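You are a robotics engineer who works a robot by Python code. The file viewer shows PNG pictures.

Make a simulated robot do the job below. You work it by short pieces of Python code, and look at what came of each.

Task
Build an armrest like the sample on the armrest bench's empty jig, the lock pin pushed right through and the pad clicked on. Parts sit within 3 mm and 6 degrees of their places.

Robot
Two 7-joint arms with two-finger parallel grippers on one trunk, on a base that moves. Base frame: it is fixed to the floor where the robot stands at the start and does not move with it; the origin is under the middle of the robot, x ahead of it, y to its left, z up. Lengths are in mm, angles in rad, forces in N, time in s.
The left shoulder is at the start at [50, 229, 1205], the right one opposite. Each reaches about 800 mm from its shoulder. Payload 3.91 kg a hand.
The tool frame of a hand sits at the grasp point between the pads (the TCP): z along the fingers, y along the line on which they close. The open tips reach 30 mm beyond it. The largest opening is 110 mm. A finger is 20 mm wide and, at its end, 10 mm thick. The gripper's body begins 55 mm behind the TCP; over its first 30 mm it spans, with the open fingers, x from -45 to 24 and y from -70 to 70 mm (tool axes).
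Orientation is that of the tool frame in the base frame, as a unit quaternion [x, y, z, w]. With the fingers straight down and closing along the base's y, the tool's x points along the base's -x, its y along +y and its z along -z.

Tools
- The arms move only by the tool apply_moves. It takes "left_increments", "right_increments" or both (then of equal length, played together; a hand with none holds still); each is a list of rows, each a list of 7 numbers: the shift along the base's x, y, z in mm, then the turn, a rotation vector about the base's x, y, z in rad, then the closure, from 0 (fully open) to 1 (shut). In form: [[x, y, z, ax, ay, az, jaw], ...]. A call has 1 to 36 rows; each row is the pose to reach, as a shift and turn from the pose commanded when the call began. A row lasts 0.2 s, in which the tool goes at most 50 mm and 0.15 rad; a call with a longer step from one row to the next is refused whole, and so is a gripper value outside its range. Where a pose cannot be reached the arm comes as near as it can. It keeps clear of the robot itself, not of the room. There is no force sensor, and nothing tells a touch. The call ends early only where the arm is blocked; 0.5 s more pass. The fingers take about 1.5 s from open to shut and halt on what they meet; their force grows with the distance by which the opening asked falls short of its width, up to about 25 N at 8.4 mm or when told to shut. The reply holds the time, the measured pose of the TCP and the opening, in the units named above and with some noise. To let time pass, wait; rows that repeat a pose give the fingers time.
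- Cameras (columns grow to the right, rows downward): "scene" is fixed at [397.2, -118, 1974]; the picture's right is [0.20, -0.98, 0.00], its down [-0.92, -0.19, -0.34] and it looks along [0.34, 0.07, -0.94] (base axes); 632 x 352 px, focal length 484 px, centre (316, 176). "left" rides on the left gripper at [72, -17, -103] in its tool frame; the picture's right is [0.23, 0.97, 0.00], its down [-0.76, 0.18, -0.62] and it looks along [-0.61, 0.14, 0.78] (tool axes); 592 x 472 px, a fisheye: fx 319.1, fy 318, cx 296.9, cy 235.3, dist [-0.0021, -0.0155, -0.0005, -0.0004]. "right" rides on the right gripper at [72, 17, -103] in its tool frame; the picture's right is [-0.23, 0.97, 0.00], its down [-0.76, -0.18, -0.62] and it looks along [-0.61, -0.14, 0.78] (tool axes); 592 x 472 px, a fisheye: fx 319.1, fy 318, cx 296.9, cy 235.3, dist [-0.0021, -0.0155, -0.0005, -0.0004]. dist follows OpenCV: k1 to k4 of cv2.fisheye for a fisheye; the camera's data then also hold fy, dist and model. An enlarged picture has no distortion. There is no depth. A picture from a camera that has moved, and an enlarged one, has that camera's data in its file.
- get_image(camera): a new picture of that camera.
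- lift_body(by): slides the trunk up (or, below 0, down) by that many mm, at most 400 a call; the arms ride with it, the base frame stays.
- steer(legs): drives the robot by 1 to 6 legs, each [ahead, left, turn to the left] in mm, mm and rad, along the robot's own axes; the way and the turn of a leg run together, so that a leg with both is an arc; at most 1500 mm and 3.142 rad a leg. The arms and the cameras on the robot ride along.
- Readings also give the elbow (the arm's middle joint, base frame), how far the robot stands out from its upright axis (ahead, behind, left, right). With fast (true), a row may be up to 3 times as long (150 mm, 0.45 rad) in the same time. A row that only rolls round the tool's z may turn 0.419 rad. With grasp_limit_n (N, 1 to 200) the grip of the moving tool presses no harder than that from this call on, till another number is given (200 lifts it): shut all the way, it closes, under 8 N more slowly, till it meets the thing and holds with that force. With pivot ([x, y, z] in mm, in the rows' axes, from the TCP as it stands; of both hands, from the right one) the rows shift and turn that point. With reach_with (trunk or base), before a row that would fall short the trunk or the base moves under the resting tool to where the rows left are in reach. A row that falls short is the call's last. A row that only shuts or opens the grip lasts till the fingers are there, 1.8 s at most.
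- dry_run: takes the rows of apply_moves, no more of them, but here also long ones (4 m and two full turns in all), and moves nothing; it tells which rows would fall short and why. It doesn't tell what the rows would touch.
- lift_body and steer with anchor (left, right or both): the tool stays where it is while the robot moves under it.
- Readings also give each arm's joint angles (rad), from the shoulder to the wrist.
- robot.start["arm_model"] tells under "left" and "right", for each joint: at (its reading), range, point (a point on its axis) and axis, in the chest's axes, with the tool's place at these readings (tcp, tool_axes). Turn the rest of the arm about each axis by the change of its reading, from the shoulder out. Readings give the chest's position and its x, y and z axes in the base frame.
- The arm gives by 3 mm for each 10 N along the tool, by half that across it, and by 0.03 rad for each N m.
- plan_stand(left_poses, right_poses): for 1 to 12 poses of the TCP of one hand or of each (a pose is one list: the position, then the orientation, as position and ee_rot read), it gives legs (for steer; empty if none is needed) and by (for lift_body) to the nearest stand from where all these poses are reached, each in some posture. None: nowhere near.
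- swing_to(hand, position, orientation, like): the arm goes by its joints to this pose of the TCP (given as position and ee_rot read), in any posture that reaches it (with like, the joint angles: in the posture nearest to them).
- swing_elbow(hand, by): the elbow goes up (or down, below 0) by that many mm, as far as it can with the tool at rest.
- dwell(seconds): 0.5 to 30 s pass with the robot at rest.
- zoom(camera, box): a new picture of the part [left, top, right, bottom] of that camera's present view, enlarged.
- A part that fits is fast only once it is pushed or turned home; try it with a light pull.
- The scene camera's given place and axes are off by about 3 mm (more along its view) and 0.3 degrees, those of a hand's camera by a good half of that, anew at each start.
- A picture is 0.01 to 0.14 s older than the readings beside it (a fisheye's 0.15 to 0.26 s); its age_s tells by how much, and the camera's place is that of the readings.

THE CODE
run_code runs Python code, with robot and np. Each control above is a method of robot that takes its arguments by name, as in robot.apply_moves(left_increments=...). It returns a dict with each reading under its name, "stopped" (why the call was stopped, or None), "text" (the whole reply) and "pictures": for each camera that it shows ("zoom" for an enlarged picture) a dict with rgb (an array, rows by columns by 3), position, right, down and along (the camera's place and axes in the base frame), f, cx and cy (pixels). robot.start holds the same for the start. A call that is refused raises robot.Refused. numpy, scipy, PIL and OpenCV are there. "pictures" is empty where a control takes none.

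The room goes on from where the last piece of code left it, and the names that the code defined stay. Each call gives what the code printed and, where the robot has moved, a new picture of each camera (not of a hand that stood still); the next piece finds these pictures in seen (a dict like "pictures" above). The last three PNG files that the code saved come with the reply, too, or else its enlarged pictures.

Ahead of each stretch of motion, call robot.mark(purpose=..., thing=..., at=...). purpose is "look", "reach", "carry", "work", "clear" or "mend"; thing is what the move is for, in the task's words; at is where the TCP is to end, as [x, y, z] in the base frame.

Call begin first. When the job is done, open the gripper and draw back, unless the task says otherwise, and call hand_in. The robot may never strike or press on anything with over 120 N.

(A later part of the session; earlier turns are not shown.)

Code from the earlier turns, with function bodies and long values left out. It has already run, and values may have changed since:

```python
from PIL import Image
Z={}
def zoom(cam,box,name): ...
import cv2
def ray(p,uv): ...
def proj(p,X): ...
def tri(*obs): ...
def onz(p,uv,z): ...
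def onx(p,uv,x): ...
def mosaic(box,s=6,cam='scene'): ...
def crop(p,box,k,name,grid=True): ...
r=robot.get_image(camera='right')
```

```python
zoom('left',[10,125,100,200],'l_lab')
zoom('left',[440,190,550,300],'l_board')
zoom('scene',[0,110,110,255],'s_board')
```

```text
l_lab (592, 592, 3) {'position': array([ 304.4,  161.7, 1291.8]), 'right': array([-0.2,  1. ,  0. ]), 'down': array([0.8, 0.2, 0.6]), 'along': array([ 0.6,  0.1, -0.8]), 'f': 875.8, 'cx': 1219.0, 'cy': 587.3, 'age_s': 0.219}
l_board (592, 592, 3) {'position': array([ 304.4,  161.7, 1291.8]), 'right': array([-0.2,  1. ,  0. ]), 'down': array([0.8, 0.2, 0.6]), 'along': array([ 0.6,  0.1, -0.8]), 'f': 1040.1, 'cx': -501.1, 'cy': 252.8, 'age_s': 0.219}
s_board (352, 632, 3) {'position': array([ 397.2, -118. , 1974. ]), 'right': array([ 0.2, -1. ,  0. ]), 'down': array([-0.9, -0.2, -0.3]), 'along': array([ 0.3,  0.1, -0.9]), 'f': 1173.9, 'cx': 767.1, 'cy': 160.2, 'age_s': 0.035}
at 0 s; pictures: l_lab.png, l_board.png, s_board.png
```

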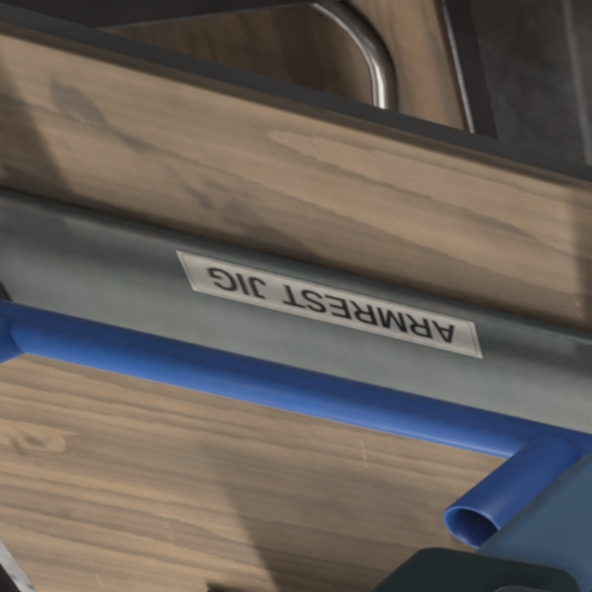

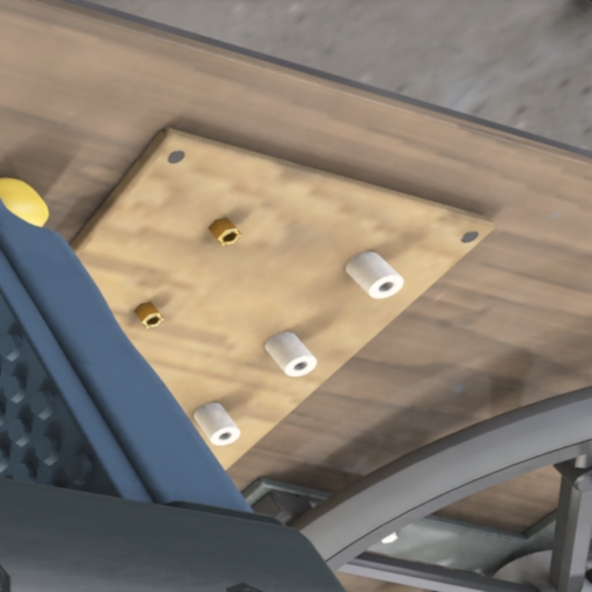

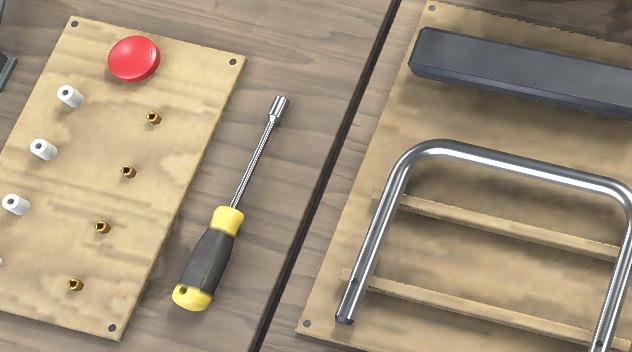

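```python
from scipy.optimize import least_squares
from scipy.spatial.transform import Rotation as Rot
# picture name -> (camera, view id)
VIEW={}
for n in Z:
    VIEW[n]=('right',0) if n.startswith('r_') else ('left',0) if n.startswith('l_') else ('scene',0)
OBS=[]
def add(name,*o):
    for pic,uv in o: OBS.append((name,pic,np.array(uv,float)))
add('sockL',('jg',(362.5,204)),('r_jigL',(219.5,479)),('l_lab',(472,528)))
add('sockR',('jg',(1255,426)),('r_jigR',(186,463)))
add('boltLn',('jg',(93,330)),('r_jigL',(397,142)))
add('clampL',('jg',(202,207)),('r_jigL',(350,332.5)))
add('holeR',('tr',(937,1043)),('l_legR',(291,284)))
add('holeL',('tr',(211,858)),('l_legL',(256,292)),('r_trayL',(239.5,313.5)))
add('nailNL',('tr',(70.5,983)),('l_legL',(398,168)),('r_trayL',(300.5,211)))
add('nailNR',('tr',(1110,1252)),('r_trayR',(125.5,183)))
add('labFL',('jg',(518,390)),('r_lab',(485,262.5)),('l_lab',(482.5,358)))
add('labNL',('jg',(503,457)),('r_lab',(475.5,209.5)),('l_lab',(475,322)))
add('labFR',('jg',(958,501)),('r_lab',(89,324)),('l_lab',(193.5,290)))
add('labNR',('jg',(946,569)),('r_lab',(70,275)),('l_lab',(176,251)))
add('bn1',('s_board',(112,328)),('l_board',(176,157)))
add('bn2',('s_board',(233,61.5)),('r_trayL',(407,464)))
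SAMEZ=[('sockL','sockR'),('holeL','holeR'),('nailNL','nailNR'),('labFL','labNL','labFR','labNR'),('bn1','bn2')]
DIST=[]
CAL={c:np.zeros(6) for c in ('scene','left','right')}
VC={}
def corr(p,c):
    A=np.stack([p['right'],p['down'],p['along']],1)
    U,_,Vt=np.linalg.svd(A);A=U@Vt
    B=A@Rot.from_rotvec(c[3:]).as_matrix()
    q=dict(p);q['position']=p['position']+A@c[:3];q['right'],q['down'],q['along']=B.T
    return q
def C(n):
    cam,v=VIEW[n]
    return corr(Z[n],CAL[cam]+VC.get((cam,v),0))
LM={}
def bundle(show=True):
    names=sorted({o[0] for o in OBS}); views=sorted({VIEW[o[1]] for o in OBS if VIEW[o[1]][0]!='scene'})
    cams=['scene','left','right']
    X0=[]
    for n in names:
        ob=[(Z[o[1]],o[2]) for o in OBS if o[0]==n]
        X0.append(LM[n] if n in LM else tri(*ob)[0] if len(ob)>1 else onz(*ob[0],880))
    x0=np.concatenate([np.zeros(18+6*len(views)),np.ravel(X0)])
    sc=np.array([1,1,1,1e-3,1e-3,1e-3])
    def un(x):
        cal={c:x[6*i:6*i+6]*sc for i,c in enumerate(cams)}
        vc={v:x[18+6*i:24+6*i]*sc for i,v in enumerate(views)}
        L=dict(zip(names,x[18+6*len(views):].reshape(-1,3)))
        return cal,vc,L
    def res(x,det=False):
        cal,vc,L=un(x);r=[];cache={}
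        for n,pic,uv in OBS:
            if pic not in cache: cache[pic]=corr(Z[pic],cal[VIEW[pic][0]]+vc.get(VIEW[pic],0))
            p=cache[pic]
            e=proj(p,L[n])-uv
            s=max(0.8,p['f']/2000) if VIEW[pic][0]!='scene' else max(0.8,p['f']/3500)
            r+=list(e/s)
            if det and np.abs(e/s).max()>1.8: print('  big',n,pic,e)
        r+=list(cal['scene']/[2.5,2.5,4,.004,.004,.004])
        for c in ('left','right'): r+=list(cal[c]/[1.5,1.5,2,.0025,.0025,.0025])
        for v in views: r+=list(vc[v]/[.5,.5,.5,.0012,.0012,.0012])
        for g in SAMEZ:
            g=[n for n in g if n in L]
            for n in g[1:]: r.append((L[n][2]-L[g[0]][2])/0.15)
        for a,b,d in DIST: r.append((np.linalg.norm(L[a]-L[b])-d)/0.15)
        for n,x in zip(names,X0): r+=list((L[n]-x)/300)
        return np.array(r)
    s=least_squares(res,x0,loss='soft_l1',f_scale=2)
    cal,vc,L=un(s.x);CAL.update(cal);VC.update(vc);LM.update(L)
    res(s.x,True)
    sd=np.sqrt(np.diag(np.linalg.inv(s.jac.T@s.jac)))
    if show:
        print('cost',s.cost,len(s.fun)-len(s.x))
        for c in cams: print(c,cal[c]/sc)
        for v in views: print(v,vc[v]/sc)
        for i,n in enumerate(names): print(n,L[n],sd[18+6*len(views)+3*i:][:3])
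bundle()
print(np.linalg.norm(LM['sockL']-LM['sockR']),np.linalg.norm(LM['holeL']-LM['holeR']))
```

```text
cost 10.35637172014416 77
scene [ 1.1  0.1  1.5  3.1 -3.   2. ]
left [-0.1 -0.2  2.6  1.  -0.  -5. ]
right [ 0.1  0.2 -3.6 -0.4 -2.3  0.7]
('left', 0) [-0.  -0.   0.1  0.2 -0.  -0.9]
('right', 0) [ 0.   0.  -0.2 -0.1 -0.5  0.1]
bn1 [504.4 552.8 856.3] [2.5 3.7 4. ]
bn2 [795.3 539.2 856.3] [3.8 3.7 4. ]
boltLn [574.5 -45.5 858.1] [2.5 1.4 3.6]
clampL [607.3 -71.3 906. ] [2.5 1.5 3.3]
holeL [589.1 322.9 893.5] [2.5 2.2 3.3]
holeR [578.4  81.4 893.5] [2.4 1.4 3.3]
labFL [ 583.2 -171.   855.3] [2.5 1.7 3.5]
labFR [ 577.4 -301.8  855.3] [2.5 2.3 3.6]
labNL [ 563.1 -169.7  855.3] [2.4 1.7 3.5]
labNR [ 557.6 -300.9  855.3] [2.5 2.2 3.6]
nailNL [546.8 370.2 855.2] [2.4 2.5 3.6]
nailNR [531.2  17.9 855.2] [2.3 1.4 3.6]
sockL [ 605.9 -116.6  961.7] [2.4 1.5 2.9]
sockR [ 595.5 -358.3  961.7] [2.5 2.4 2.9]
241.9573723659048 241.77477323890767
at 0 s; pictures: none, as the robot has not moved
```

```python
pn=C('pn');tr=C('tr');sm=C('smp');jg=C('jg')
print('panel board nails',[onz(pn,u,855.3) for u in [(143,179),(84,414),(1351,456),(1312,702)]])
for z in (875,880,885,890,895):
    a=onz(pn,(209,264),z);b=onz(pn,(1282,510),z);print('ring top',z,a,b,np.linalg.norm(a-b))
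print('ring dia',np.linalg.norm(onz(pn,(134,264),885)-onz(pn,(285,264),885)),np.linalg.norm(onz(pn,(151,262),885)-onz(pn,(268,262),885)))
print('sock dia',np.linalg.norm(onz(jg,(317,204),962)-onz(jg,(409,204),962)),np.linalg.norm(onz(jg,(322,204),962)-onz(jg,(403,204),962)))
for z in (950,960,970,980): print('panel top',z,onz(pn,(450,104),z),onz(pn,(1200,274),z))
print('bar',onz(tr,(550,482),884),onz(tr,(900,565),884),'edges',onz(tr,(730,494),884),onz(tr,(717,554),884))
print('tips',onz(tr,(180,977),884),onz(tr,(907,1166),884))
print('pin',onz(tr,(1187,421),885),onz(tr,(1201,366),885),onz(tr,(1225,290),885))
print('pad top',[onz(tr,u,895) for u in [(415,111),(1062,240),(1034,343),(384,211)]])
print('sample bolts',[onz(sm,u,858) for u in [(67,744),(1247,1010),(1299,817)]])
print('jig bolts',[onz(jg,u,858) for u in [(93,330),(1383,658),(1415,422),(152,108)]])
print('sample socks',onz(sm,(245,513),961.7),onz(sm,(1050,691),961.7))
print('sample clamps',onz(sm,(147,585),906),onz(sm,(1202,820),906))
print('jig clamps',onz(jg,(202,207),906),onz(jg,(1365,494),906))
sc0=corr(robot.start['pictures']['scene'],CAL['scene'])
print('table edge',[onz(sc0,u,849) for u in [(110,257),(300,303),(490,350),(520,115),(192,47)]])
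```

```text
panel board nails [array([ 888.2, -108.8,  855.3]), array([ 827.9, -105.9,  855.3]), array([ 876.1, -390.5,  855.3]), array([ 815.5, -387.7,  855.3])]
ring top 875 [ 861.9 -127.4  875. ] [ 851.7 -371.9  875. ] 244.71596383044712
ring top 880 [ 859.8 -127.4  880. ] [ 849.6 -370.7  880. ] 243.60112106437867
ring top 885 [ 857.7 -127.3  885. ] [ 847.5 -369.6  885. ] 242.48627829831025
ring top 890 [ 855.6 -127.3  890. ] [ 845.5 -368.4  890. ] 241.37143553224183
ring top 895 [ 853.5 -127.2  895. ] [ 843.4 -367.3  895. ] 240.25659276617338
ring dia 33.9661256556 26.321894888207055
sock dia 24.8398716386681 21.869907731999152
panel top 950 [ 877.1 -170.9  950. ] [ 870.1 -332.2  950. ]
panel top 960 [ 872.4 -170.4  960. ] [ 865.5 -330.1  960. ]
panel top 970 [ 867.7 -169.9  970. ] [ 860.9 -328.   970. ]
panel top 980 [ 863.  -169.4  980. ] [ 856.3 -325.9  980. ]
bar [736.9 257.4 884. ] [732.1 135.2 884. ] edges [744.9 197.2 884. ] [723.6 195.7 884. ]
tips [551.8 324.  884. ] [540.7  82.6 884. ]
pin [800.8  53.6 885. ] [821.2  53.5 885. ] [850.2  51.8 885. ]
pad top [array([855.3, 338.6, 895. ]), array([852.9, 108.6, 895. ]), array([814.2, 108.7, 895. ]), array([816.9, 337.5, 895. ])]
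sample bolts [array([974.2, 340.1, 858. ]), array([957.5, -40.3, 858. ]), array([1026.3,  -43.3,  858. ])]
jig bolts [array([574.5, -45.3, 858. ]), array([ 557.9, -425.9,  858. ]), array([ 626.4, -428.6,  858. ]), array([643.1, -48.5, 858. ])]
sample socks [1004.8  268.9  961.7] [993.7  27.  961.7]
sample clamps [1007.5  312.5  906. ] [992.5 -18.5 906. ]
jig clamps [607.3 -71.4 906. ] [ 594.  -403.6  906. ]
table edge [array([508.7, 399.5, 849. ]), array([496.6, -57.5, 849. ]), array([ 483.2, -485.2,  849. ]), array([1075. , -514.8,  849. ]), array([1104.7,  379.9,  849. ])]
at 0 s; pictures: none, as the robot has not moved
```

```python
def onplane(p,uv,P0,n):
    o,d=ray(p,uv);return o+d*((np.array(P0)-o)@n)/(d@n)
SL=onz(sm,(245,513),961.7);SR=onz(sm,(1050,691),961.7)
S0=(SL+SR)/2;ey=(SL-SR)/np.linalg.norm(SL-SR);ez=np.array([0,0,1.]);ex=np.cross(ey,ez)
def sloc(uv,off=0):
    X=onplane(sm,uv,S0+off*ex,ex);return np.array([off,(X-S0)@ey,X[2]])
print('panel top',sloc((600,441)),'panel bottom',sloc((650,707),-2),'rail',sloc((650,732)))
print('pad top corners (half width 19.3)',sloc((146,77),19.3),sloc((1031,252),19.3),sloc((992,376),-19.3),sloc((106,193),-19.3))
for hw in (18,19,20,21): print(hw,sloc((146,77),hw),sloc((106,193),-hw),sloc((1031,252),hw),sloc((992,376),-hw))
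print('channel',sloc((313,314),-12),sloc((834,427),-12))
print('plate',sloc((118,267),-22),sloc((992,454),-22))
print('pin end',[sloc((1020,821),o) for o in (-30,-33,-36)])
# arm model
AM=robot.start['arm_model']
def fk(arm,q,full=False):
    m=AM[arm];R=np.eye(3);t=np.zeros(3);pts=[]
    for i in range(7):
        a=np.array(m['axis'][i]);p=np.array(m['point'][i]);pts.append(R@p+t)
        Ri=Rot.from_rotvec(a/np.linalg.norm(a)*(q[i]-m['at'][i])).as_matrix()
        t=R@(p-Ri@p)+t;R=R@Ri
    P=R@np.array(m['tcp'])+t;T=R@np.array(m['tool_axes']).T
    return (P,T,pts) if full else (P,T)
def ik(arm,P,T,chest,q0=None,w=1.0):
    m=AM[arm];rg=np.array(m['range']);q0=np.array(m['at'] if q0 is None else q0)
    def f(q):
        p,t=fk(arm,q);return np.concatenate([(p+chest-P),300*Rot.from_matrix(t@T.T).as_rotvec(),w*(q-q0)])
    s=least_squares(f,np.clip(q0,rg[:,0]+.06,rg[:,1]-.06),bounds=(rg[:,0]+.05,rg[:,1]-.05))
    return s.x,np.linalg.norm(s.fun[:6]),fk(arm,s.x,True)[2][3]+chest
D0=np.array([[-1,0,0],[0,1,0],[0,0,-1.]]).T
def Rz(a):return Rot.from_rotvec([0,0,a]).as_matrix()
def Ry(a):return Rot.from_rotvec([0,a,0]).as_matrix()
def Rx(a):return Rot.from_rotvec([a,0,0]).as_matrix()
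np.set_printoptions(precision=2)
yaw=-0.043
for ch in ([240,0,1204],[250,-60,1204]):
    ch=np.array(ch,float);print(ch)
    for nm,arm,P,T in [('panel','right',[852,-248,980],Rz(yaw-np.pi/2)@D0),('panel up','right',[852,-248,1100],Rz(yaw-np.pi/2)@D0),('jig','right',[600,-238,1080],Rz(yaw-np.pi/2)@D0),('jig','right',[600,-238,1015],Rz(yaw-np.pi/2)@D0),
        ('tube','left',[735,196,892],Rz(yaw+np.pi/2)@D0),('pad','left',[835,223,890],Rz(np.pi/2)@D0),('padon','left',[600,-230,1130],Rz(np.pi/2)@D0),('pin','right',[800,54,895],Ry(-.6)@D0),('pinin','right',[550,-358,950],Ry(-.6)@D0)]:
        print(nm,*ik(arm,np.array(P),T,ch))
for ch in ([240,-60,1204],[150,-200,1204],[100,-200,1204],[50,-200,1204],[100,-300,1204],[200,-350,1204]):
    ch=np.array(ch,float);print(ch,*ik('left',np.array([592,-238,1150]),Rz(yaw)@Ry(-np.pi/2)@Rz(np.pi/2)@D0,ch,q0=[1,.6,-.8,1.5,-1,1,-1]))
```

```text
panel top [   0.     3.3 1039.4] panel bottom [ -2.    4.1 905.1] rail [  0.    6.9 886.1]
pad top corners (half width 19.3) [  19.3  118.  1129.1] [  19.3 -114.5 1134. ] [ -19.3 -114.8 1135.6] [ -19.3  114.4 1132.7]
18 [  18.   117.1 1131. ] [ -18.   115.3 1130.8] [  18.  -114.8 1135.8] [ -18.  -114.4 1133.7]
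19 [  19.   117.8 1129.6] [ -19.   114.6 1132.3] [  19.  -114.5 1134.4] [ -19.  -114.7 1135.2]
20 [  20.   118.5 1128.2] [ -20.   113.9 1133.8] [  20.  -114.2 1133. ] [ -20.  -115.  1136.6]
21 [  21.   119.2 1126.8] [ -21.   113.1 1135.2] [  21.  -113.9 1131.7] [ -21.  -115.3 1138.1]
channel [ -12.    71.2 1088.4] [ -12.   -69.3 1088.2]
plate [ -22.   116.9 1105.9] [ -22.  -114.6 1106.7]
pin end [array([ -30. , -119.5,  937.9]), array([ -33. , -120.5,  943.5]), array([ -36. , -121.4,  949.1])]
[ 240.    0. 1204.]
panel [ 1.48  0.49 -1.51  0.93 -1.64  1.54 -1.09] 0.00798998721585619 [ 572.07 -356.92 1180.53]
panel up [ 1.68  0.46 -1.48  0.88 -1.58  1.74 -1.11] 0.009645668908470757 [ 574.03 -349.96 1238.26]
jig [ 1.58  1.08 -1.34  2.18 -1.43  1.76 -0.41] 0.007059898395687506 [ 453.26 -493.19 1209.41]
jig [ 1.41  1.1  -1.39  2.21 -1.6   1.65 -0.42] 0.008223583999622816 [ 447.38 -495.94 1182.7 ]
tube [ 1.24  0.69 -1.48  1.56 -1.82  1.45 -0.74] 0.007076062118815483 [ 528.83  410.81 1123.97]
pad [ 1.33  0.46 -1.53  0.96 -1.71  1.39 -1.06] 0.007545577295519962 [ 568.01  349.59 1135.65]
padon [ 1.93 -0.35 -1.57  1.15 -1.22  1.54 -0.07] 30.43293910903186 [ 556.06  103.45 1303.74]
pin [ 1.38  0.02 -1.82  1.27 -2.31  1.17 -1.63] 0.009270902957368697 [ 593.92 -215.42 1141.33]
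pinin [ 1.64  1.87 -2.11  2.46 -2.4   0.85 -2.28] 17.132424345239297 [ 215.38 -530.1  1188.22]
[ 250.  -60. 1204.]
panel [ 1.48  0.42 -1.51  1.   -1.65  1.55 -0.95] 0.006903998850564718 [ 590.55 -395.96 1179.09]
panel up [ 1.68  0.39 -1.47  0.95 -1.57  1.74 -0.96] 0.007963561847408308 [ 591.89 -389.47 1238.39]
jig [ 1.6   0.9  -1.36  2.2  -1.42  1.75 -0.2 ] 0.008142534208293263 [ 508.76 -518.79 1213.78]
jig [ 1.41  0.91 -1.38  2.23 -1.62  1.68 -0.22] 0.00907129693330468 [ 504.16 -521.15 1173.94]
tube [ 1.23  0.84 -1.48  1.61 -1.8   1.42 -0.85] 0.0068966936144907644 [ 508.91  387.6  1132.79]
pad [ 1.32  0.6  -1.51  1.02 -1.71  1.39 -1.14] 0.006430774086634897 [ 558.92  327.27 1137.56]
padon [ 1.87 -0.26 -1.49  1.28 -1.3   1.65  0.  ] 0.009010319485394576 [ 580.84   68.69 1290.99]
pin [ 1.39 -0.18 -1.87  1.08 -2.24  1.16 -1.61] 0.011468414471644059 [ 595.79 -214.9  1144.89]
pinin [ 1.92  1.63 -2.45  2.46 -2.53  0.93 -2.  ] 51.92483279043024 [ 300.11 -599.17 1187.6 ]
[ 240.  -60. 1204.] [ 1.88 -0.35 -1.82  1.87  0.42 -1.96 -2.67] 42.265685203217515 [ 562.78   44.04 1284.48]
[ 150. -200. 1204.] [ 1.94 -0.   -2.01  2.12 -2.81  1.9   0.59] 0.02335805040282571 [ 492.48   10.23 1306.97]
[ 100. -200. 1204.] [ 1.98  0.01 -2.09  1.99 -2.81  1.72  0.62] 0.026644018200524477 [ 438.13   16.01 1319.39]
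[  50. -200. 1204.] [ 2.01  0.01 -2.17  1.84 -2.81  1.54  0.65] 0.03011948002353193 [ 385.66   14.04 1325.15]
[ 100. -300. 1204.] [ 2.27  0.11 -2.43  2.24 -2.81  1.59  0.95] 0.05458668059585288 [ 397.1   -50.24 1391.12]
[ 200. -350. 1204.] [ 2.18  0.14 -2.38  2.46 -2.81  1.93  0.97] 42.86381938469637 [ 511.97  -92.73 1368.54]
at 0 s; pictures: none, as the robot has not moved
```

```python
def ikc(arm,P,T,chest,q0):
    m=AM[arm];rg=np.array(m['range']);mid=rg.mean(1);hw=(rg[:,1]-rg[:,0])/2
    def f(q):
        p,t=fk(arm,q);u=(q-mid)/hw
        return np.concatenate([(p+chest-P),300*Rot.from_matrix(t@T.T).as_rotvec(),0.3*(q-q0),1.0*u**5])
    s=least_squares(f,np.clip(q0,rg[:,0]+.03,rg[:,1]-.03),bounds=(rg[:,0]+.02,rg[:,1]-.02))
    return s.x,round(np.linalg.norm(s.fun[:6]),1),fk(arm,s.x,True)[2][3]+chest
for ch in ([120,-250,1204],[80,-200,1204],[120,-250,1280],[120,-250,1100]):
  ch=np.array(ch,float);print(ch)
  for tilt in (0,0.3):
    print(' tube',tilt,*ikc('left',np.array([592,-238,1150]),Rz(yaw)@Ry(-np.pi/2+tilt)@Rz(np.pi/2)@D0,ch,np.array([1.9,.2,-1.6,2,-2.2,1.5,0])))
  for tl in (0.6,):
    print(' pin',*ikc('left',np.array([798,54,890]),Rz(yaw)@Ry(-tl)@D0,ch,np.array([1.3,.6,-1.5,1,-1.7,1,-2.4])))
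    print(' pinin',*ikc('left',np.array([555,-357,945]),Rz(yaw)@Ry(-tl)@D0,ch,np.array([1.5,0,-1.5,1.5,-1.7,1.5,-1.4])))
```

```text
[ 120. -250. 1204.]
 tube 0 [ 2.25 -0.04 -2.32  2.18 -2.67  1.66  0.95] 0.0 [ 418.71  -47.16 1388.28]
 tube 0.3 [ 2.16  0.2  -2.07  2.18 -2.49  1.49  0.59] 0.0 [ 430.76   23.09 1366.97]
 pin [ 1.38  0.65 -1.78  1.04 -1.86  0.67 -2.59] 0.0 [ 423.91  149.89 1150.82]
 pinin [ 1.55 -0.09 -1.87  1.65 -2.22  1.4  -1.3 ] 0.0 [ 476.99  -66.53 1190.32]
[  80. -200. 1204.]
 tube 0 [ 2.15 -0.09 -2.25  1.93 -2.68  1.57  0.81] 0.0 [ 394.24  -15.81 1361.08]
 tube 0.3 [ 2.09  0.07 -2.03  1.92 -2.47  1.42  0.51] 0.0 [ 403.72   33.32 1350.83]
 pin [ 1.36  0.41 -1.74  0.74 -1.77  0.69 -2.69] 0.0 [ 414.88  134.45 1139.  ]
 pinin [ 1.46 -0.23 -1.79  1.32 -2.24  1.37 -1.49] 0.0 [ 425.35  -59.57 1166.25]
[ 120. -250. 1280.]
 tube 0 [ 2.05 -0.15 -2.45  2.1  -2.77  1.76  1.06] 0.0 [ 448.05  -78.76 1405.92]
 tube 0.3 [ 2.04  0.08 -2.23  2.14 -2.64  1.53  0.78] 0.0 [ 452.94  -11.24 1407.87]
 pin [ 1.24  0.53 -1.8   0.81 -1.8   0.52 -2.67] 0.0 [ 430.93  118.63 1185.55]
 pinin [ 1.37 -0.11 -1.95  1.53 -2.39  1.33 -1.28] 0.0 [ 468.47  -73.2  1211.49]
[ 120. -250. 1100.]
 tube 0 [ 2.38  0.19 -2.08  2.19 -2.56  1.55  0.63] 0.0 [ 388.7    20.03 1316.77]
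 tube 0.3 [ 2.27  0.32 -1.83  2.11 -2.27  1.46  0.3 ] 0.0 [ 402.41   58.4  1290.22]
 pin [ 1.55  0.72 -1.72  1.18 -1.82  0.88 -2.61] 0.0 [ 415.12  169.67 1091.97]
 pinin [ 1.81 -0.06 -1.77  1.7  -1.96  1.43 -1.35] 0.0 [ 470.53  -60.04 1168.27]
at 0 s; pictures: none, as the robot has not moved
```

```python
pr=robot.start['pictures']['right'];pl=robot.start['pictures']['left']
print('feet',onz(pr,(228,92),0),onz(pr,(203,100),0),onz(pr,(420,66),0),onz(pr,(433,52),0),'obj',onz(pr,(38,60),0),onz(pr,(25,25),0),onz(pr,(0,92),0))
print('right table edge',onz(pr,(105,205),849),onz(pr,(0,235),849))
print(robot.plan_stand(right_poses=[[852,-248,980]+list(Rot.from_matrix(Rz(yaw-np.pi/2)@D0).as_quat()),[600,-238,1020]+list(Rot.from_matrix(Rz(yaw-np.pi/2)@D0).as_quat())])['text'])
Image.fromarray(np.hstack([cv2.resize(pr['rgb'],None,fx=1.5,fy=1.5),cv2.resize(pl['rgb'],None,fx=1.5,fy=1.5)])).save('a.png')
```

```text
feet [ 476.19 -449.47    0.  ] [ 477.29 -566.04    0.  ] [522.42 368.49   0.  ] [463.94 436.48   0.  ] obj [  -93.81 -1345.86     0.  ] [ -337.48 -1364.85     0.  ] [ -106.29 -1745.9      0.  ]
right table edge [ 467.72 -555.93  849.  ] [  439.21 -1021.6    849.  ]
legs: [[300.0, 0.0, 0.0]]
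by: 0.0
at 0 s; pictures: scene, a.png
```

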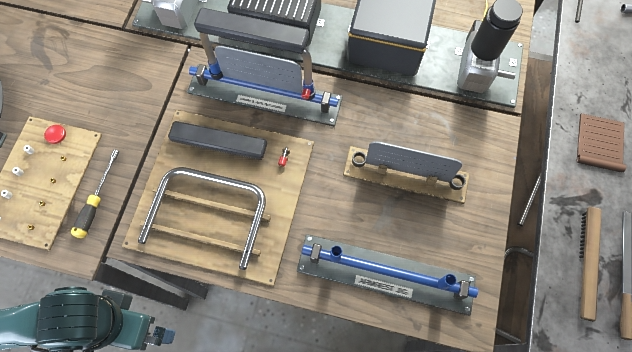

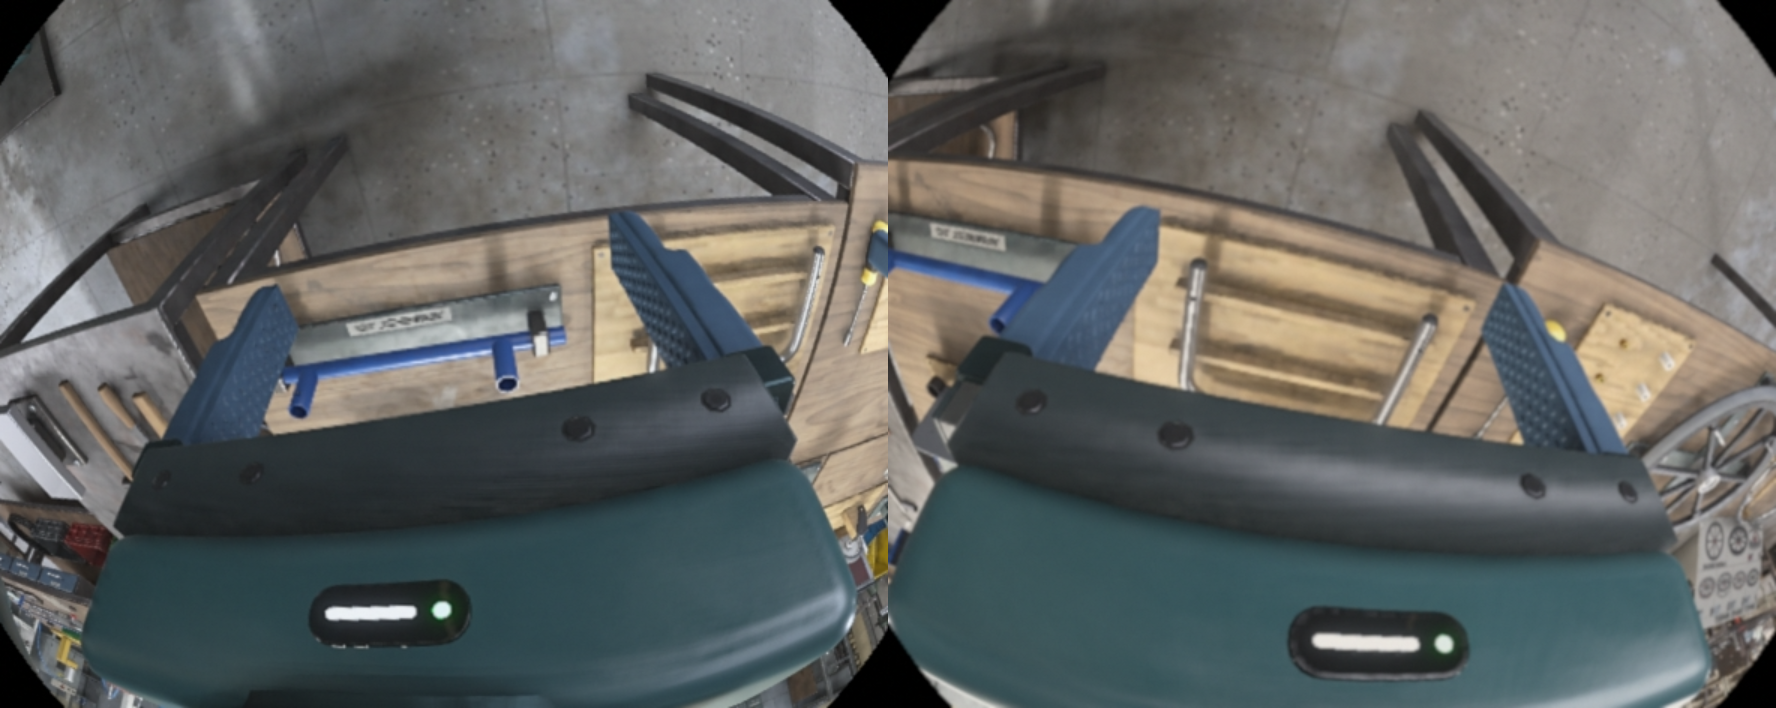

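```python
ST={}
def upd(r):
    for k,v in r.items():
        if k not in('pictures','text'): ST[k]=v
    if r.get('stopped'): print('STOPPED',r['stopped'])
    return r
def show():
    for h in('left','right'):
        print(h,np.array(ST[h+'_position']),np.round(ST[h+'_ee_rot'],4).tolist(),ST[h+'_opening'],np.array(ST[h+'_joint angles']),ST[h+'_elbow'])
    print('t',ST['t'],'base',ST['robot x, y, heading'],ST['chest position'],ST['stands out'])
upd(robot.start)
robot.mark(purpose='reach',thing='side panel',at=[852,-248,980])
r=upd(robot.steer(legs=[[250,0,0]]));print(r['text'])
```

```text
t: 2.1
left_position: [628.5, 179.1, 1189.2]
left_ee_rot: [-0.002, 1.0, 0.0, 0.0]
left_opening: 109.9
left_joint angles: [1.775, 0.785, -1.223, 1.96, -1.23, 1.958, -1.874]
left_elbow: [526.3, 435.0, 1256.4]
right_position: [584.5, -116.9, 1230.9]
right_ee_rot: [-0.002, 1.0, 0.0, -0.001]
right_opening: 110.3
right_joint angles: [1.84, 0.586, -1.119, 1.967, -1.091, 2.011, -1.6]
right_elbow: [561.4, -384.3, 1284.1]
trunk travel left (down, up): [-425.0, 78.0]
robot x, y, heading: [250.6, -1.3, 0.003]
stands out: [422.0, 295.0, 502.0, 454.0]
chest position: [252.9, 0.5, 1204.7]
chest axes: [[1.0, 0.0029, -0.0005], [-0.0029, 1.0, 0.0], [0.0005, 0.0, 1.0]]
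at 2 s; pictures: scene, right, left
```

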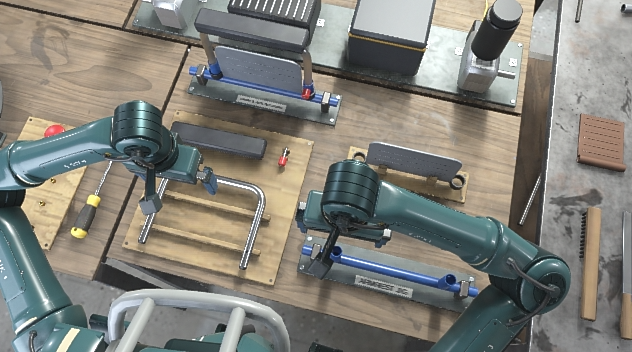

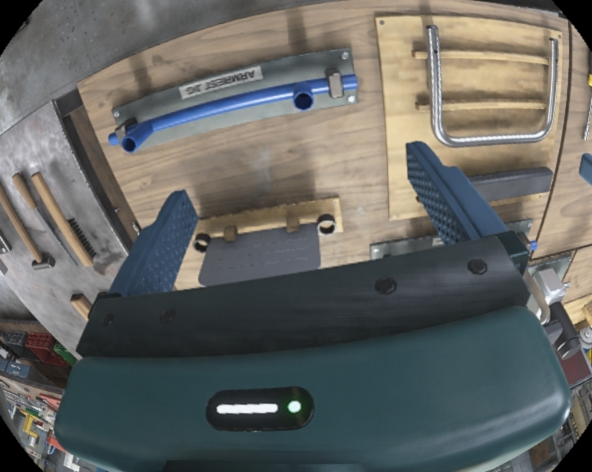

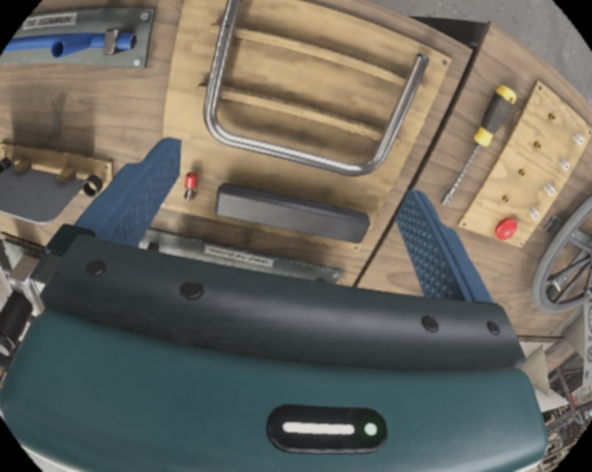

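```python
def zoom(cam,box,name,view=None,save=True):
    p=robot.zoom(camera=cam,box=[float(b) for b in box])['pictures']['zoom']; Z[name]=p
    VIEW[name]=(cam,0 if cam=='scene' else view)
    if save: Image.fromarray(p['rgb']).save(name+'.png')
    return p
def sheet(names,out='a.png',cols=3):
    ims=[Z[n]['rgb'] for n in names]
    h=max(i.shape[0] for i in ims);w=max(i.shape[1] for i in ims)
    rows=(len(ims)+cols-1)//cols
    S=np.zeros((rows*h,cols*w,3),np.uint8)
    for i,im in enumerate(ims): S[(i//cols)*h:(i//cols)*h+im.shape[0],(i%cols)*w:(i%cols)*w+im.shape[1]]=im
    Image.fromarray(S).save(out)
for h in('left','right'):
    print(h,seen[h]['position'],robot.start['pictures'][h]['position'],np.round(seen[h]['along'],4).tolist(),np.round(robot.start['pictures'][h]['along'],4).tolist())
zoom('right',[280,35,370,125],'r1_jL',1)
zoom('right',[95,90,175,170],'r1_jR',1)
zoom('right',[175,45,275,125],'r1_lab',1)
```

```text
left [ 556.2  162.4 1290.7] [ 304.4  161.7 1291.8] [0.6071, 0.1419, -0.7819] [0.6073, 0.1428, -0.7815]
right [ 513.1 -101.6 1334.8] [ 259.3 -103.6 1334. ] [0.6073, -0.1411, -0.7819] [0.6066, -0.1406, -0.7825]
at 2 s; pictures: r1_jL.png, r1_jR.png, r1_lab.png
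```

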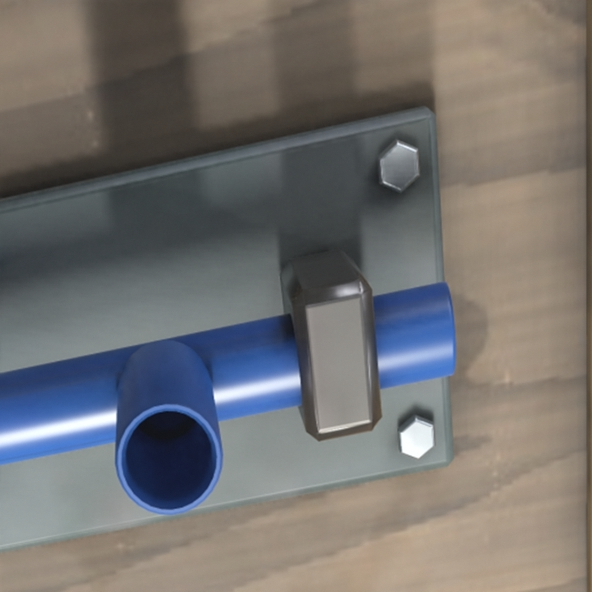

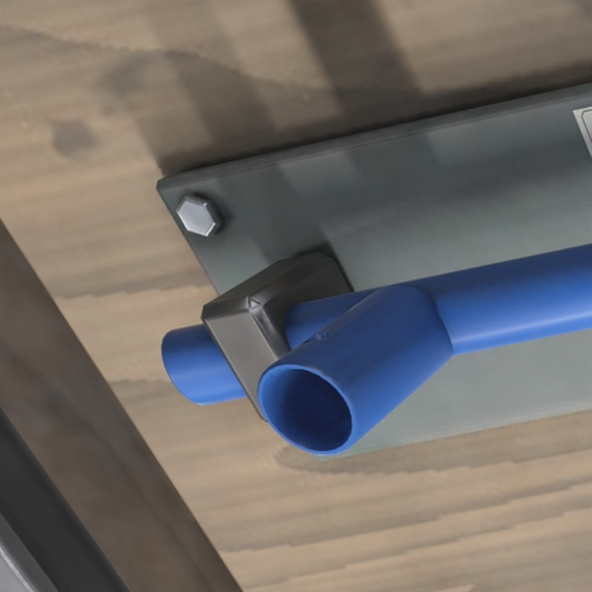

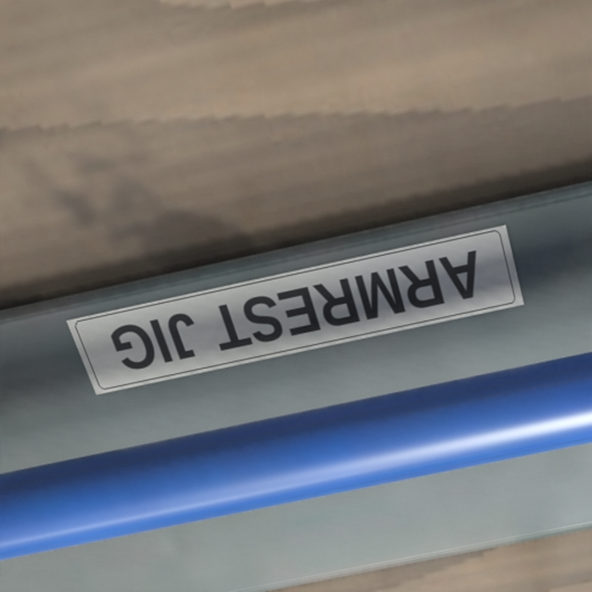

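```python
zoom('right',[270,185,355,275],'r1_pL',1)
zoom('right',[180,205,270,295],'r1_pR',1)
zoom('right',[370,0,480,110],'r1_tR',1)
```

```text
at 2 s; pictures: r1_pL.png, r1_pR.png, r1_tR.png
```

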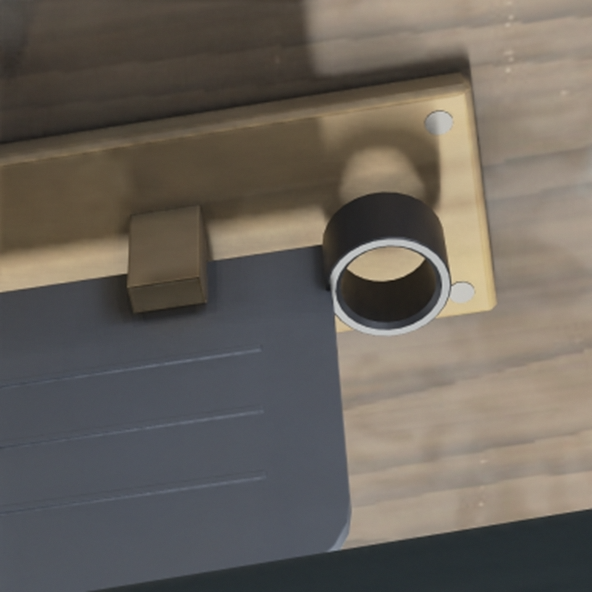

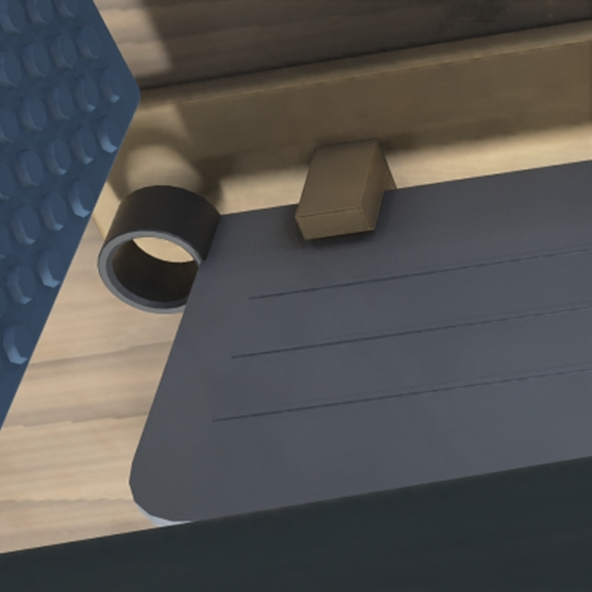

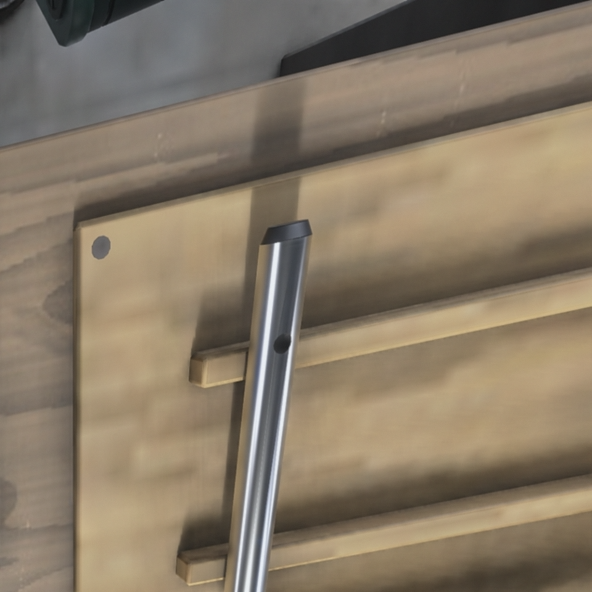

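```python
zoom('left',[160,155,250,235],'l1_pin',1)
zoom('left',[310,180,400,270],'l1_padL',1)
zoom('left',[35,0,160,90],'l1_jig',1)
```

```text
at 2 s; pictures: l1_pin.png, l1_padL.png, l1_jig.png
```

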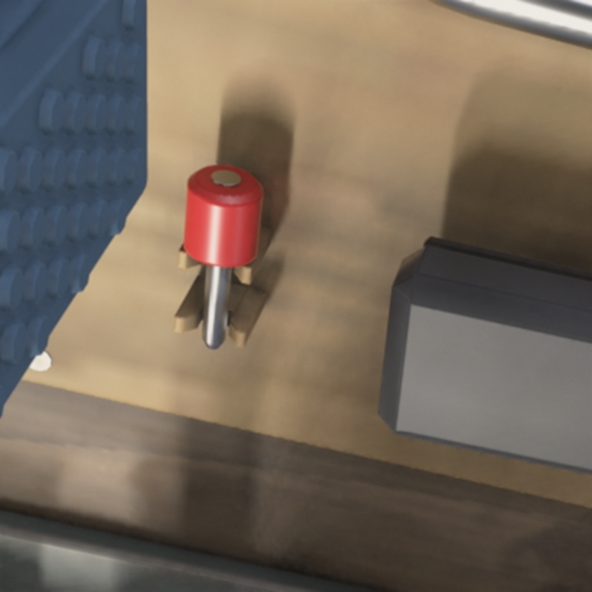

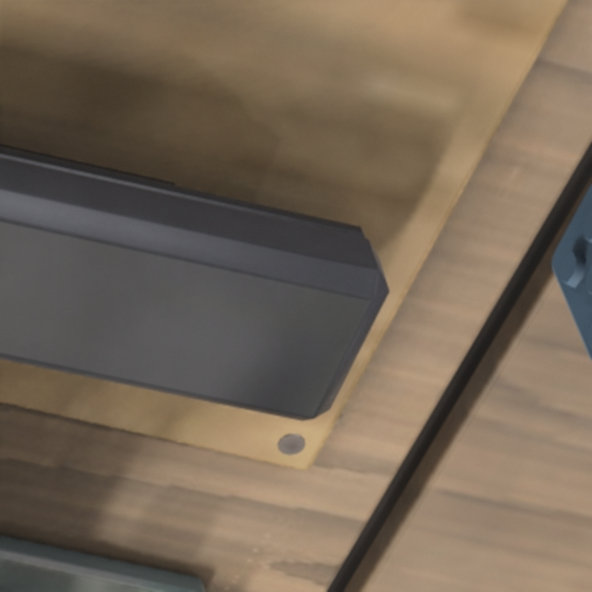

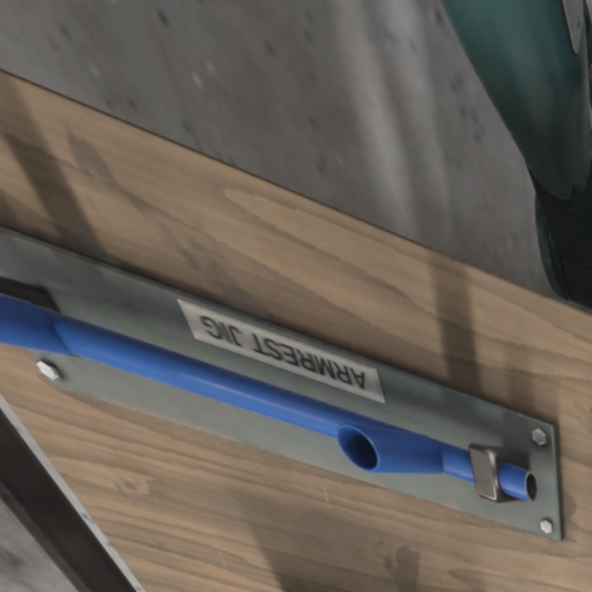

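```python
zoom('left',[380,35,470,125],'l1_tL',1)
zoom('left',[40,135,130,225],'l1_pL',1)
zoom('left',[200,215,350,290],'l1_smp',1)
```

```text
at 2 s; pictures: l1_tL.png, l1_pL.png, l1_smp.png
```

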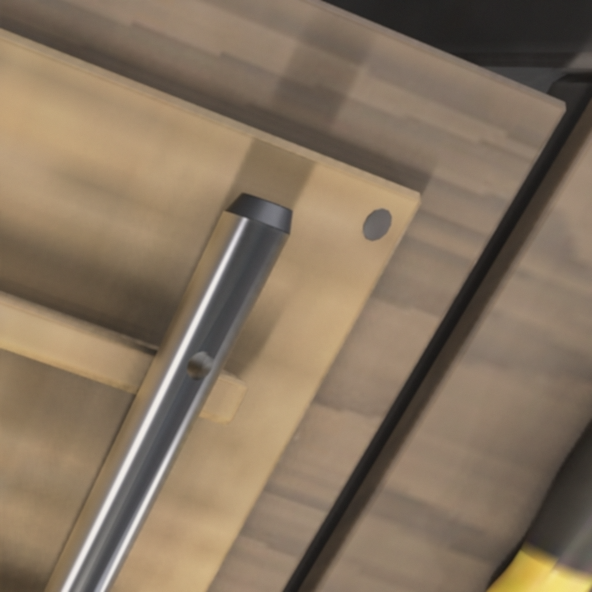

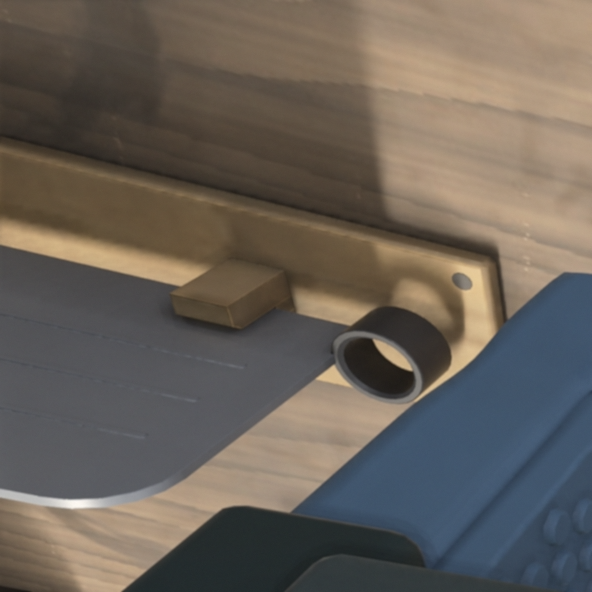

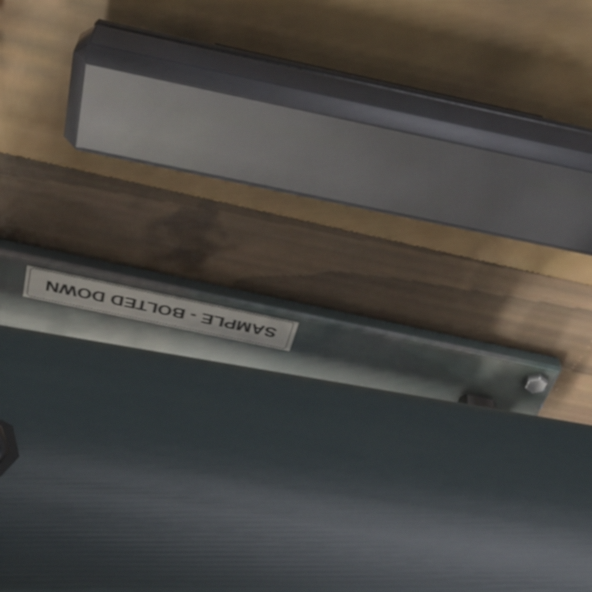

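```python
add('sockL',('r1_jL',(169,459)),('l1_jig',(358,447.5)))
add('sockR',('r1_jR',(307,409)))
add('boltLn',('r1_jL',(400,167.5)),('l1_jig',(539,437)))
add('boltLf',('jg',(152,107)),('r1_jL',(417,438)),('l1_jig',(546,527)))
add('boltRn',('jg',(1384,658)),('r1_jR',(196,216)))
add('boltRf',('jg',(1416,422)),('l1_jig',(47,370)))
add('clampL',('r1_jL',(339,364)))
add('labFL',('r1_lab',(524,304)),('l1_jig',(385.5,403)))
add('labNL',('r1_lab',(505.5,225)),('l1_jig',(376.5,370)))
add('labFR',('r1_lab',(96,394)),('l1_jig',(194.5,338)))
add('labNR',('r1_lab',(67,320.5)),('l1_jig',(177,298)))
add('nailNR',('r1_tR',(100.5,247)))
add('holeR',('r1_tR',(282,343.5)))
add('holeL',('l1_tL',(200,365)))
add('nailNL',('l1_tL',(377,224)))
add('nailFL',('tr',(441,47)),('l1_padL',(291,443.5)))
add('nailFR',('tr',(1388.5,265.5)),('l1_pin',(39,361)))
add('pnNL',('pn',(84,414)),('r1_pL',(439,122)),('l1_pL',(462,281)))
add('pnFL',('pn',(143,179)),('r1_pL',(460.5,292)))
add('ringL',('pn',(209.5,264)),('r1_pL',(390.5,286.5)),('l1_pL',(377.5,367)))
add('ringR',('pn',(1282,510)),('r1_pR',(153,271.5)))
add('pinEnd',('tr',(1186,423)),('l1_pin',(226,178)))
add('pinTip',('tr',(1225,291)),('l1_pin',(213.5,347)))
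add('padNR',('tr',(1034,343)),('l1_pin',(412,305)),('l1_smp',(85,65)))
add('padFR',('tr',(1062,240)),('l1_pin',(397,429)),('l1_smp',(77,146)))
add('padNL',('tr',(384,211)),('l1_padL',(372,298)))
add('sbolt',('smp',(67,744)),('l1_smp',(536,384)))
add('slabNR',('smp',(850,940)),('l1_smp',(27,266)))
add('slabNL',('smp',(445,849)),('l1_smp',(299,322.5)))
SAMEZ[:]=[('sockL','sockR'),('holeL','holeR'),('nailNL','nailNR','nailFL','nailFR'),('labFL','labNL','labFR','labNR','slabNR','slabNL'),('bn1','bn2'),('boltLn','boltLf','boltRn','boltRf','sbolt'),('pnNL','pnFL'),('ringL','ringR'),('padNR','padFR','padNL')]
import inspect
def bundle(show=True,only=None):
    names=sorted({o[0] for o in OBS}); views=sorted({VIEW[o[1]] for o in OBS if VIEW[o[1]][0]!='scene'})
    cams=['scene','left','right']
    X0=[]
    for n in names:
        ob=[(Z[o[1]],o[2]) for o in OBS if o[0]==n]
        X0.append(LM[n] if n in LM else tri(*ob)[0] if len(ob)>1 else onz(*ob[0],880))
    X0=np.array(X0)
    sc=np.array([1,1,1,1e-3,1e-3,1e-3])
    x0=np.concatenate([np.ravel([CAL[c]/sc for c in cams]),np.ravel([VC.get(v,np.zeros(6))/sc for v in views]),np.ravel(X0)])
    pics=sorted({o[1] for o in OBS}); G={p:([names.index(o[0]) for o in OBS if o[1]==p],np.array([o[2] for o in OBS if o[1]==p])) for p in pics}
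    def un(x):
        cal={c:x[6*i:6*i+6]*sc for i,c in enumerate(cams)}
        vc={v:x[18+6*i:24+6*i]*sc for i,v in enumerate(views)}
        return cal,vc,x[18+6*len(views):].reshape(-1,3)
    def res(x,det=False):
        cal,vc,A=un(x);r=[];L=dict(zip(names,A))
        for pic,(ii,uv) in G.items():
            p=corr(Z[pic],cal[VIEW[pic][0]]+vc.get(VIEW[pic],0))
            e=proj(p,A[ii])-uv
            s=max(0.8,p['f']/2000) if VIEW[pic][0]!='scene' else max(0.8,p['f']/3500)
            r+=list(e.ravel()/s)
            if det:
                for i,ee in zip(ii,e):
                    if np.abs(ee/s).max()>2: print('  big',names[i],pic,ee)
        r+=list(cal['scene']/[2.5,2.5,4,.004,.004,.004])
        for c in ('left','right'): r+=list(cal[c]/[1.5,1.5,2,.0025,.0025,.0025])
        for v in views: r+=list(vc[v]/[.7,.7,.7,.0012,.0012,.0012])
        for g in SAMEZ:
            g=[n for n in g if n in L]
            for n in g[1:]: r.append((L[n][2]-L[g[0]][2])/0.15)
        for a,b,d in DIST: r.append((np.linalg.norm(L[a]-L[b])-d)/0.15)
        r+=list(((A-X0)/300).ravel())
        return np.array(r)
    s=least_squares(res,x0,loss='soft_l1',f_scale=2,max_nfev=25)
    cal,vc,A=un(s.x);CAL.update(cal);VC.update(vc);LM.update(dict(zip(names,A)))
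    res(s.x,True)
    sd=np.sqrt(np.diag(np.linalg.inv(s.jac.T@s.jac)))
    if show:
        print('cost',s.cost,len(s.fun)-len(s.x)-3*len(names))
        for i,c in enumerate(cams): print(c,cal[c]/sc,sd[6*i:6*i+6])
        for v in views: print(v,vc[v]/sc)
        for i,n in enumerate(names):
            if only is None or n in only: print(n,LM[n],sd[18+6*len(views)+3*i:][:3])
bundle()
for a,b in [('sockL','sockR'),('holeL','holeR'),('ringL','ringR')]: d=LM[a]-LM[b];print(a,np.linalg.norm(d),d[0]/d[1])
```

```text
big padNL tr [-2.7  -0.13]
cost 41.259966334651764 110
scene [ 0.6  -0.16  2.57  1.41 -1.77  1.61] [1.74 1.67 2.39 1.65 1.67 1.75]
left [-2.19 -0.6   1.98  1.3   1.44 -4.73] [1.45 1.18 1.76 1.49 1.52 1.7 ]
right [-1.39 -0.88 -3.41 -0.32 -2.07 -0.39] [1.3  1.19 1.76 1.58 1.6  1.58]
('left', 0) [ 0.01 -0.3   0.39  0.89 -0.84 -1.03]
('left', 1) [-0.48  0.18 -0.23 -0.55  1.73  0.26]
('right', 0) [ 0.33  0.36 -0.22 -0.42 -1.2   0.79]
('right', 1) [-0.66 -0.6  -0.13  0.3   0.68 -1.05]
bn1 [503.51 550.87 855.77] [1.89 2.67 2.77]
bn2 [793.85 537.15 855.77] [2.45 2.77 2.77]
boltLf [641.84 -49.84 858.3 ] [1.74 1.48 2.32]
boltLn [573.57 -46.74 858.3 ] [1.64 1.45 2.31]
boltRf [ 625.08 -429.96  858.31] [1.9  2.09 2.32]
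boltRn [ 556.64 -427.5   857.88] [1.8  2.06 2.33]
clampL [606.29 -72.59 905.9 ] [1.66 1.44 2.27]
holeL [587.71 320.48 893.9 ] [1.7  1.78 2.22]
holeR [576.96  79.62 893.91] [1.62 1.46 2.22]
labFL [ 581.91 -172.19  855.71] [1.69 1.55 2.31]
labFR [ 576.17 -302.88  855.73] [1.74 1.76 2.31]
labNL [ 561.93 -171.11  855.66] [1.66 1.54 2.31]
labNR [ 556.28 -301.92  855.75] [1.72 1.75 2.31]
nailFL [896.31 351.43 855.51] [2.37 2.01 2.31]
nailFR [881.58   1.2  855.5 ] [2.27 1.64 2.3 ]
nailNL [545.61 367.84 855.51] [1.71 1.88 2.3 ]
nailNR [529.86  16.35 855.52] [1.6  1.43 2.3 ]
padFR [848.9  106.06 899.21] [2.17 1.61 2.29]
padNL [813.22 334.49 899.23] [2.13 1.95 2.29]
padNR [810.9  106.38 899.22] [2.06 1.58 2.29]
pinEnd [803.55  54.33 870.36] [2.08 1.57 2.45]
pinTip [854.02  52.49 871.5 ] [2.21 1.6  2.42]
pnFL [ 885.85 -110.14  856.17] [2.29 1.67 2.36]
pnNL [ 825.68 -107.14  856.15] [2.11 1.62 2.36]
ringL [ 855.06 -128.44  887.12] [2.16 1.64 2.28]
ringR [ 844.83 -370.19  887.11] [2.26 2.02 2.28]
sbolt [971.74 337.56 858.29] [2.61 2.09 2.32]
slabNL [960.9  213.17 855.7 ] [2.54 1.86 2.31]
slabNR [955.48  82.79 855.7 ] [2.51 1.71 2.31]
sockL [ 604.62 -117.71  961.98] [1.63 1.44 2.06]
sockR [ 594.22 -359.06  961.93] [1.72 1.83 2.06]
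sockL 241.58208103896166 0.04308181926582261
holeL 241.0924351699956 0.044655092310721796
ringL 241.96794180422864 0.04228986803183168
at 2 s; pictures: none, as the robot has not moved
```

```python
from scipy.interpolate import PchipInterpolator, CubicSpline
CMD={}
def meas(h): return np.array(ST[h+'_position'],float),Rot.from_quat(ST[h+'_ee_rot']).as_matrix()
def sync(h):
    P,T=meas(h);CMD[h]=[P,T,CMD[h][2] if h in CMD else 0.0]
sync('left');sync('right')
def jaw(mm): return float(np.clip(1-mm/110,0,1))
def dense(h,wps,blend=40):
    """polyline through waypoints (P,T,jaw) with rounded corners; returns states as 7-vectors relative to CMD"""
    P0,T0,j0=CMD[h];S=[np.r_[np.zeros(6),j0]]
    for P,T,j in wps:
        S.append(np.r_[S[-1][:3] if P is None else np.array(P,float)-P0,S[-1][3:6] if T is None else Rot.from_matrix(T@T0.T).as_rotvec(),S[-1][6] if j is None else j])
    S=np.array(S);L=lambda d:np.sqrt(np.sum(d[...,:3]**2,-1)+np.sum((d[...,3:6]*300)**2,-1))+1e-6
    out=[S[0]]
    for i in range(1,len(S)-1):
        a=S[i-1]-S[i];b=S[i+1]-S[i];bl=blend[i-1] if np.ndim(blend) else blend
        A=S[i]+a*min(.5,bl/L(a));B=S[i]+b*min(.5,bl/L(b))
        for t in np.linspace(0,1,15): out.append((1-t)**2*A+2*t*(1-t)*S[i]+t*t*B)
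    out.append(S[-1]);out=np.array(out)
    s=np.r_[0,np.cumsum(L(np.diff(out,axis=0)))]
    return out,s
def rows(h,wps,v=38,n=None,blend=40):
    out,s=dense(h,wps,blend)
    if n is None: n=int(max(2,np.ceil(s[-1]/v*1.25)+1))
    t=np.arange(1,n+1)/n;a=0.2
    u=np.where(t<a,t*t/(2*a),np.where(t>1-a,(1-a)-(1-t)**2/(2*a),t-a/2))/(1-a)
    return np.stack([np.interp(u*s[-1],s,out[:,k]) for k in range(7)],1)
def play(left=None,right=None,dry=False,**kw):
    a={}
    if left is not None and right is not None:
        n=max(len(left),len(right))
        left=np.vstack([left]+[left[-1:]]*(n-len(left)));right=np.vstack([right]+[right[-1:]]*(n-len(right)))
    for h,R in(('left',left),('right',right)):
        if R is not None: a[h+'_increments']=np.round(R,5).tolist()
    if dry:
        r=robot.dry_run(**a);print(r['text']);return r
    r=upd(robot.apply_moves(**a,**kw))
    for h,R in(('left',left),('right',right)):
        if R is not None:
            e=np.array(R[-1]);CMD[h]=[CMD[h][0]+e[:3],Rot.from_rotvec(e[3:6]).as_matrix()@CMD[h][1],e[6]]
            P,T=meas(h)
            print(h,'at',P,'err',P-CMD[h][0],'mrad',1000*Rot.from_matrix(T@CMD[h][1].T).as_rotvec(),'open',ST[h+'_opening'],'q',np.array(ST[h+'_joint angles']),'chest',ST['chest position'])
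    return r
PC=(LM['ringL']+LM['ringR'])/2;JC=(LM['sockL']+LM['sockR'])/2
yaw=-0.043;EX=Rz(yaw)@[1,0,0];EY=Rz(yaw)@[0,1,0];EZ=np.array([0,0,1.])
print(PC,JC,'top',onplane(C('pn'),(825,189),PC,EX),'bottom',onplane(C('pn'),(720,427),PC-2*EX,EX))
TP=Rz(yaw-np.pi/2)@D0
R=rows('right',[([PC[0]-10,PC[1]+5,1110],TP,jaw(40)),([PC[0],PC[1],1045],None,None)],blend=60)
print(len(R));play(right=R,dry=True)
```

```text
[ 849.94 -249.31  887.11] [ 599.42 -238.39  961.95] top [ 850.05 -246.81  997.27] bottom [ 847.97 -248.61  866.28]
22
every row is in reach
at 2 s; pictures: scene
```

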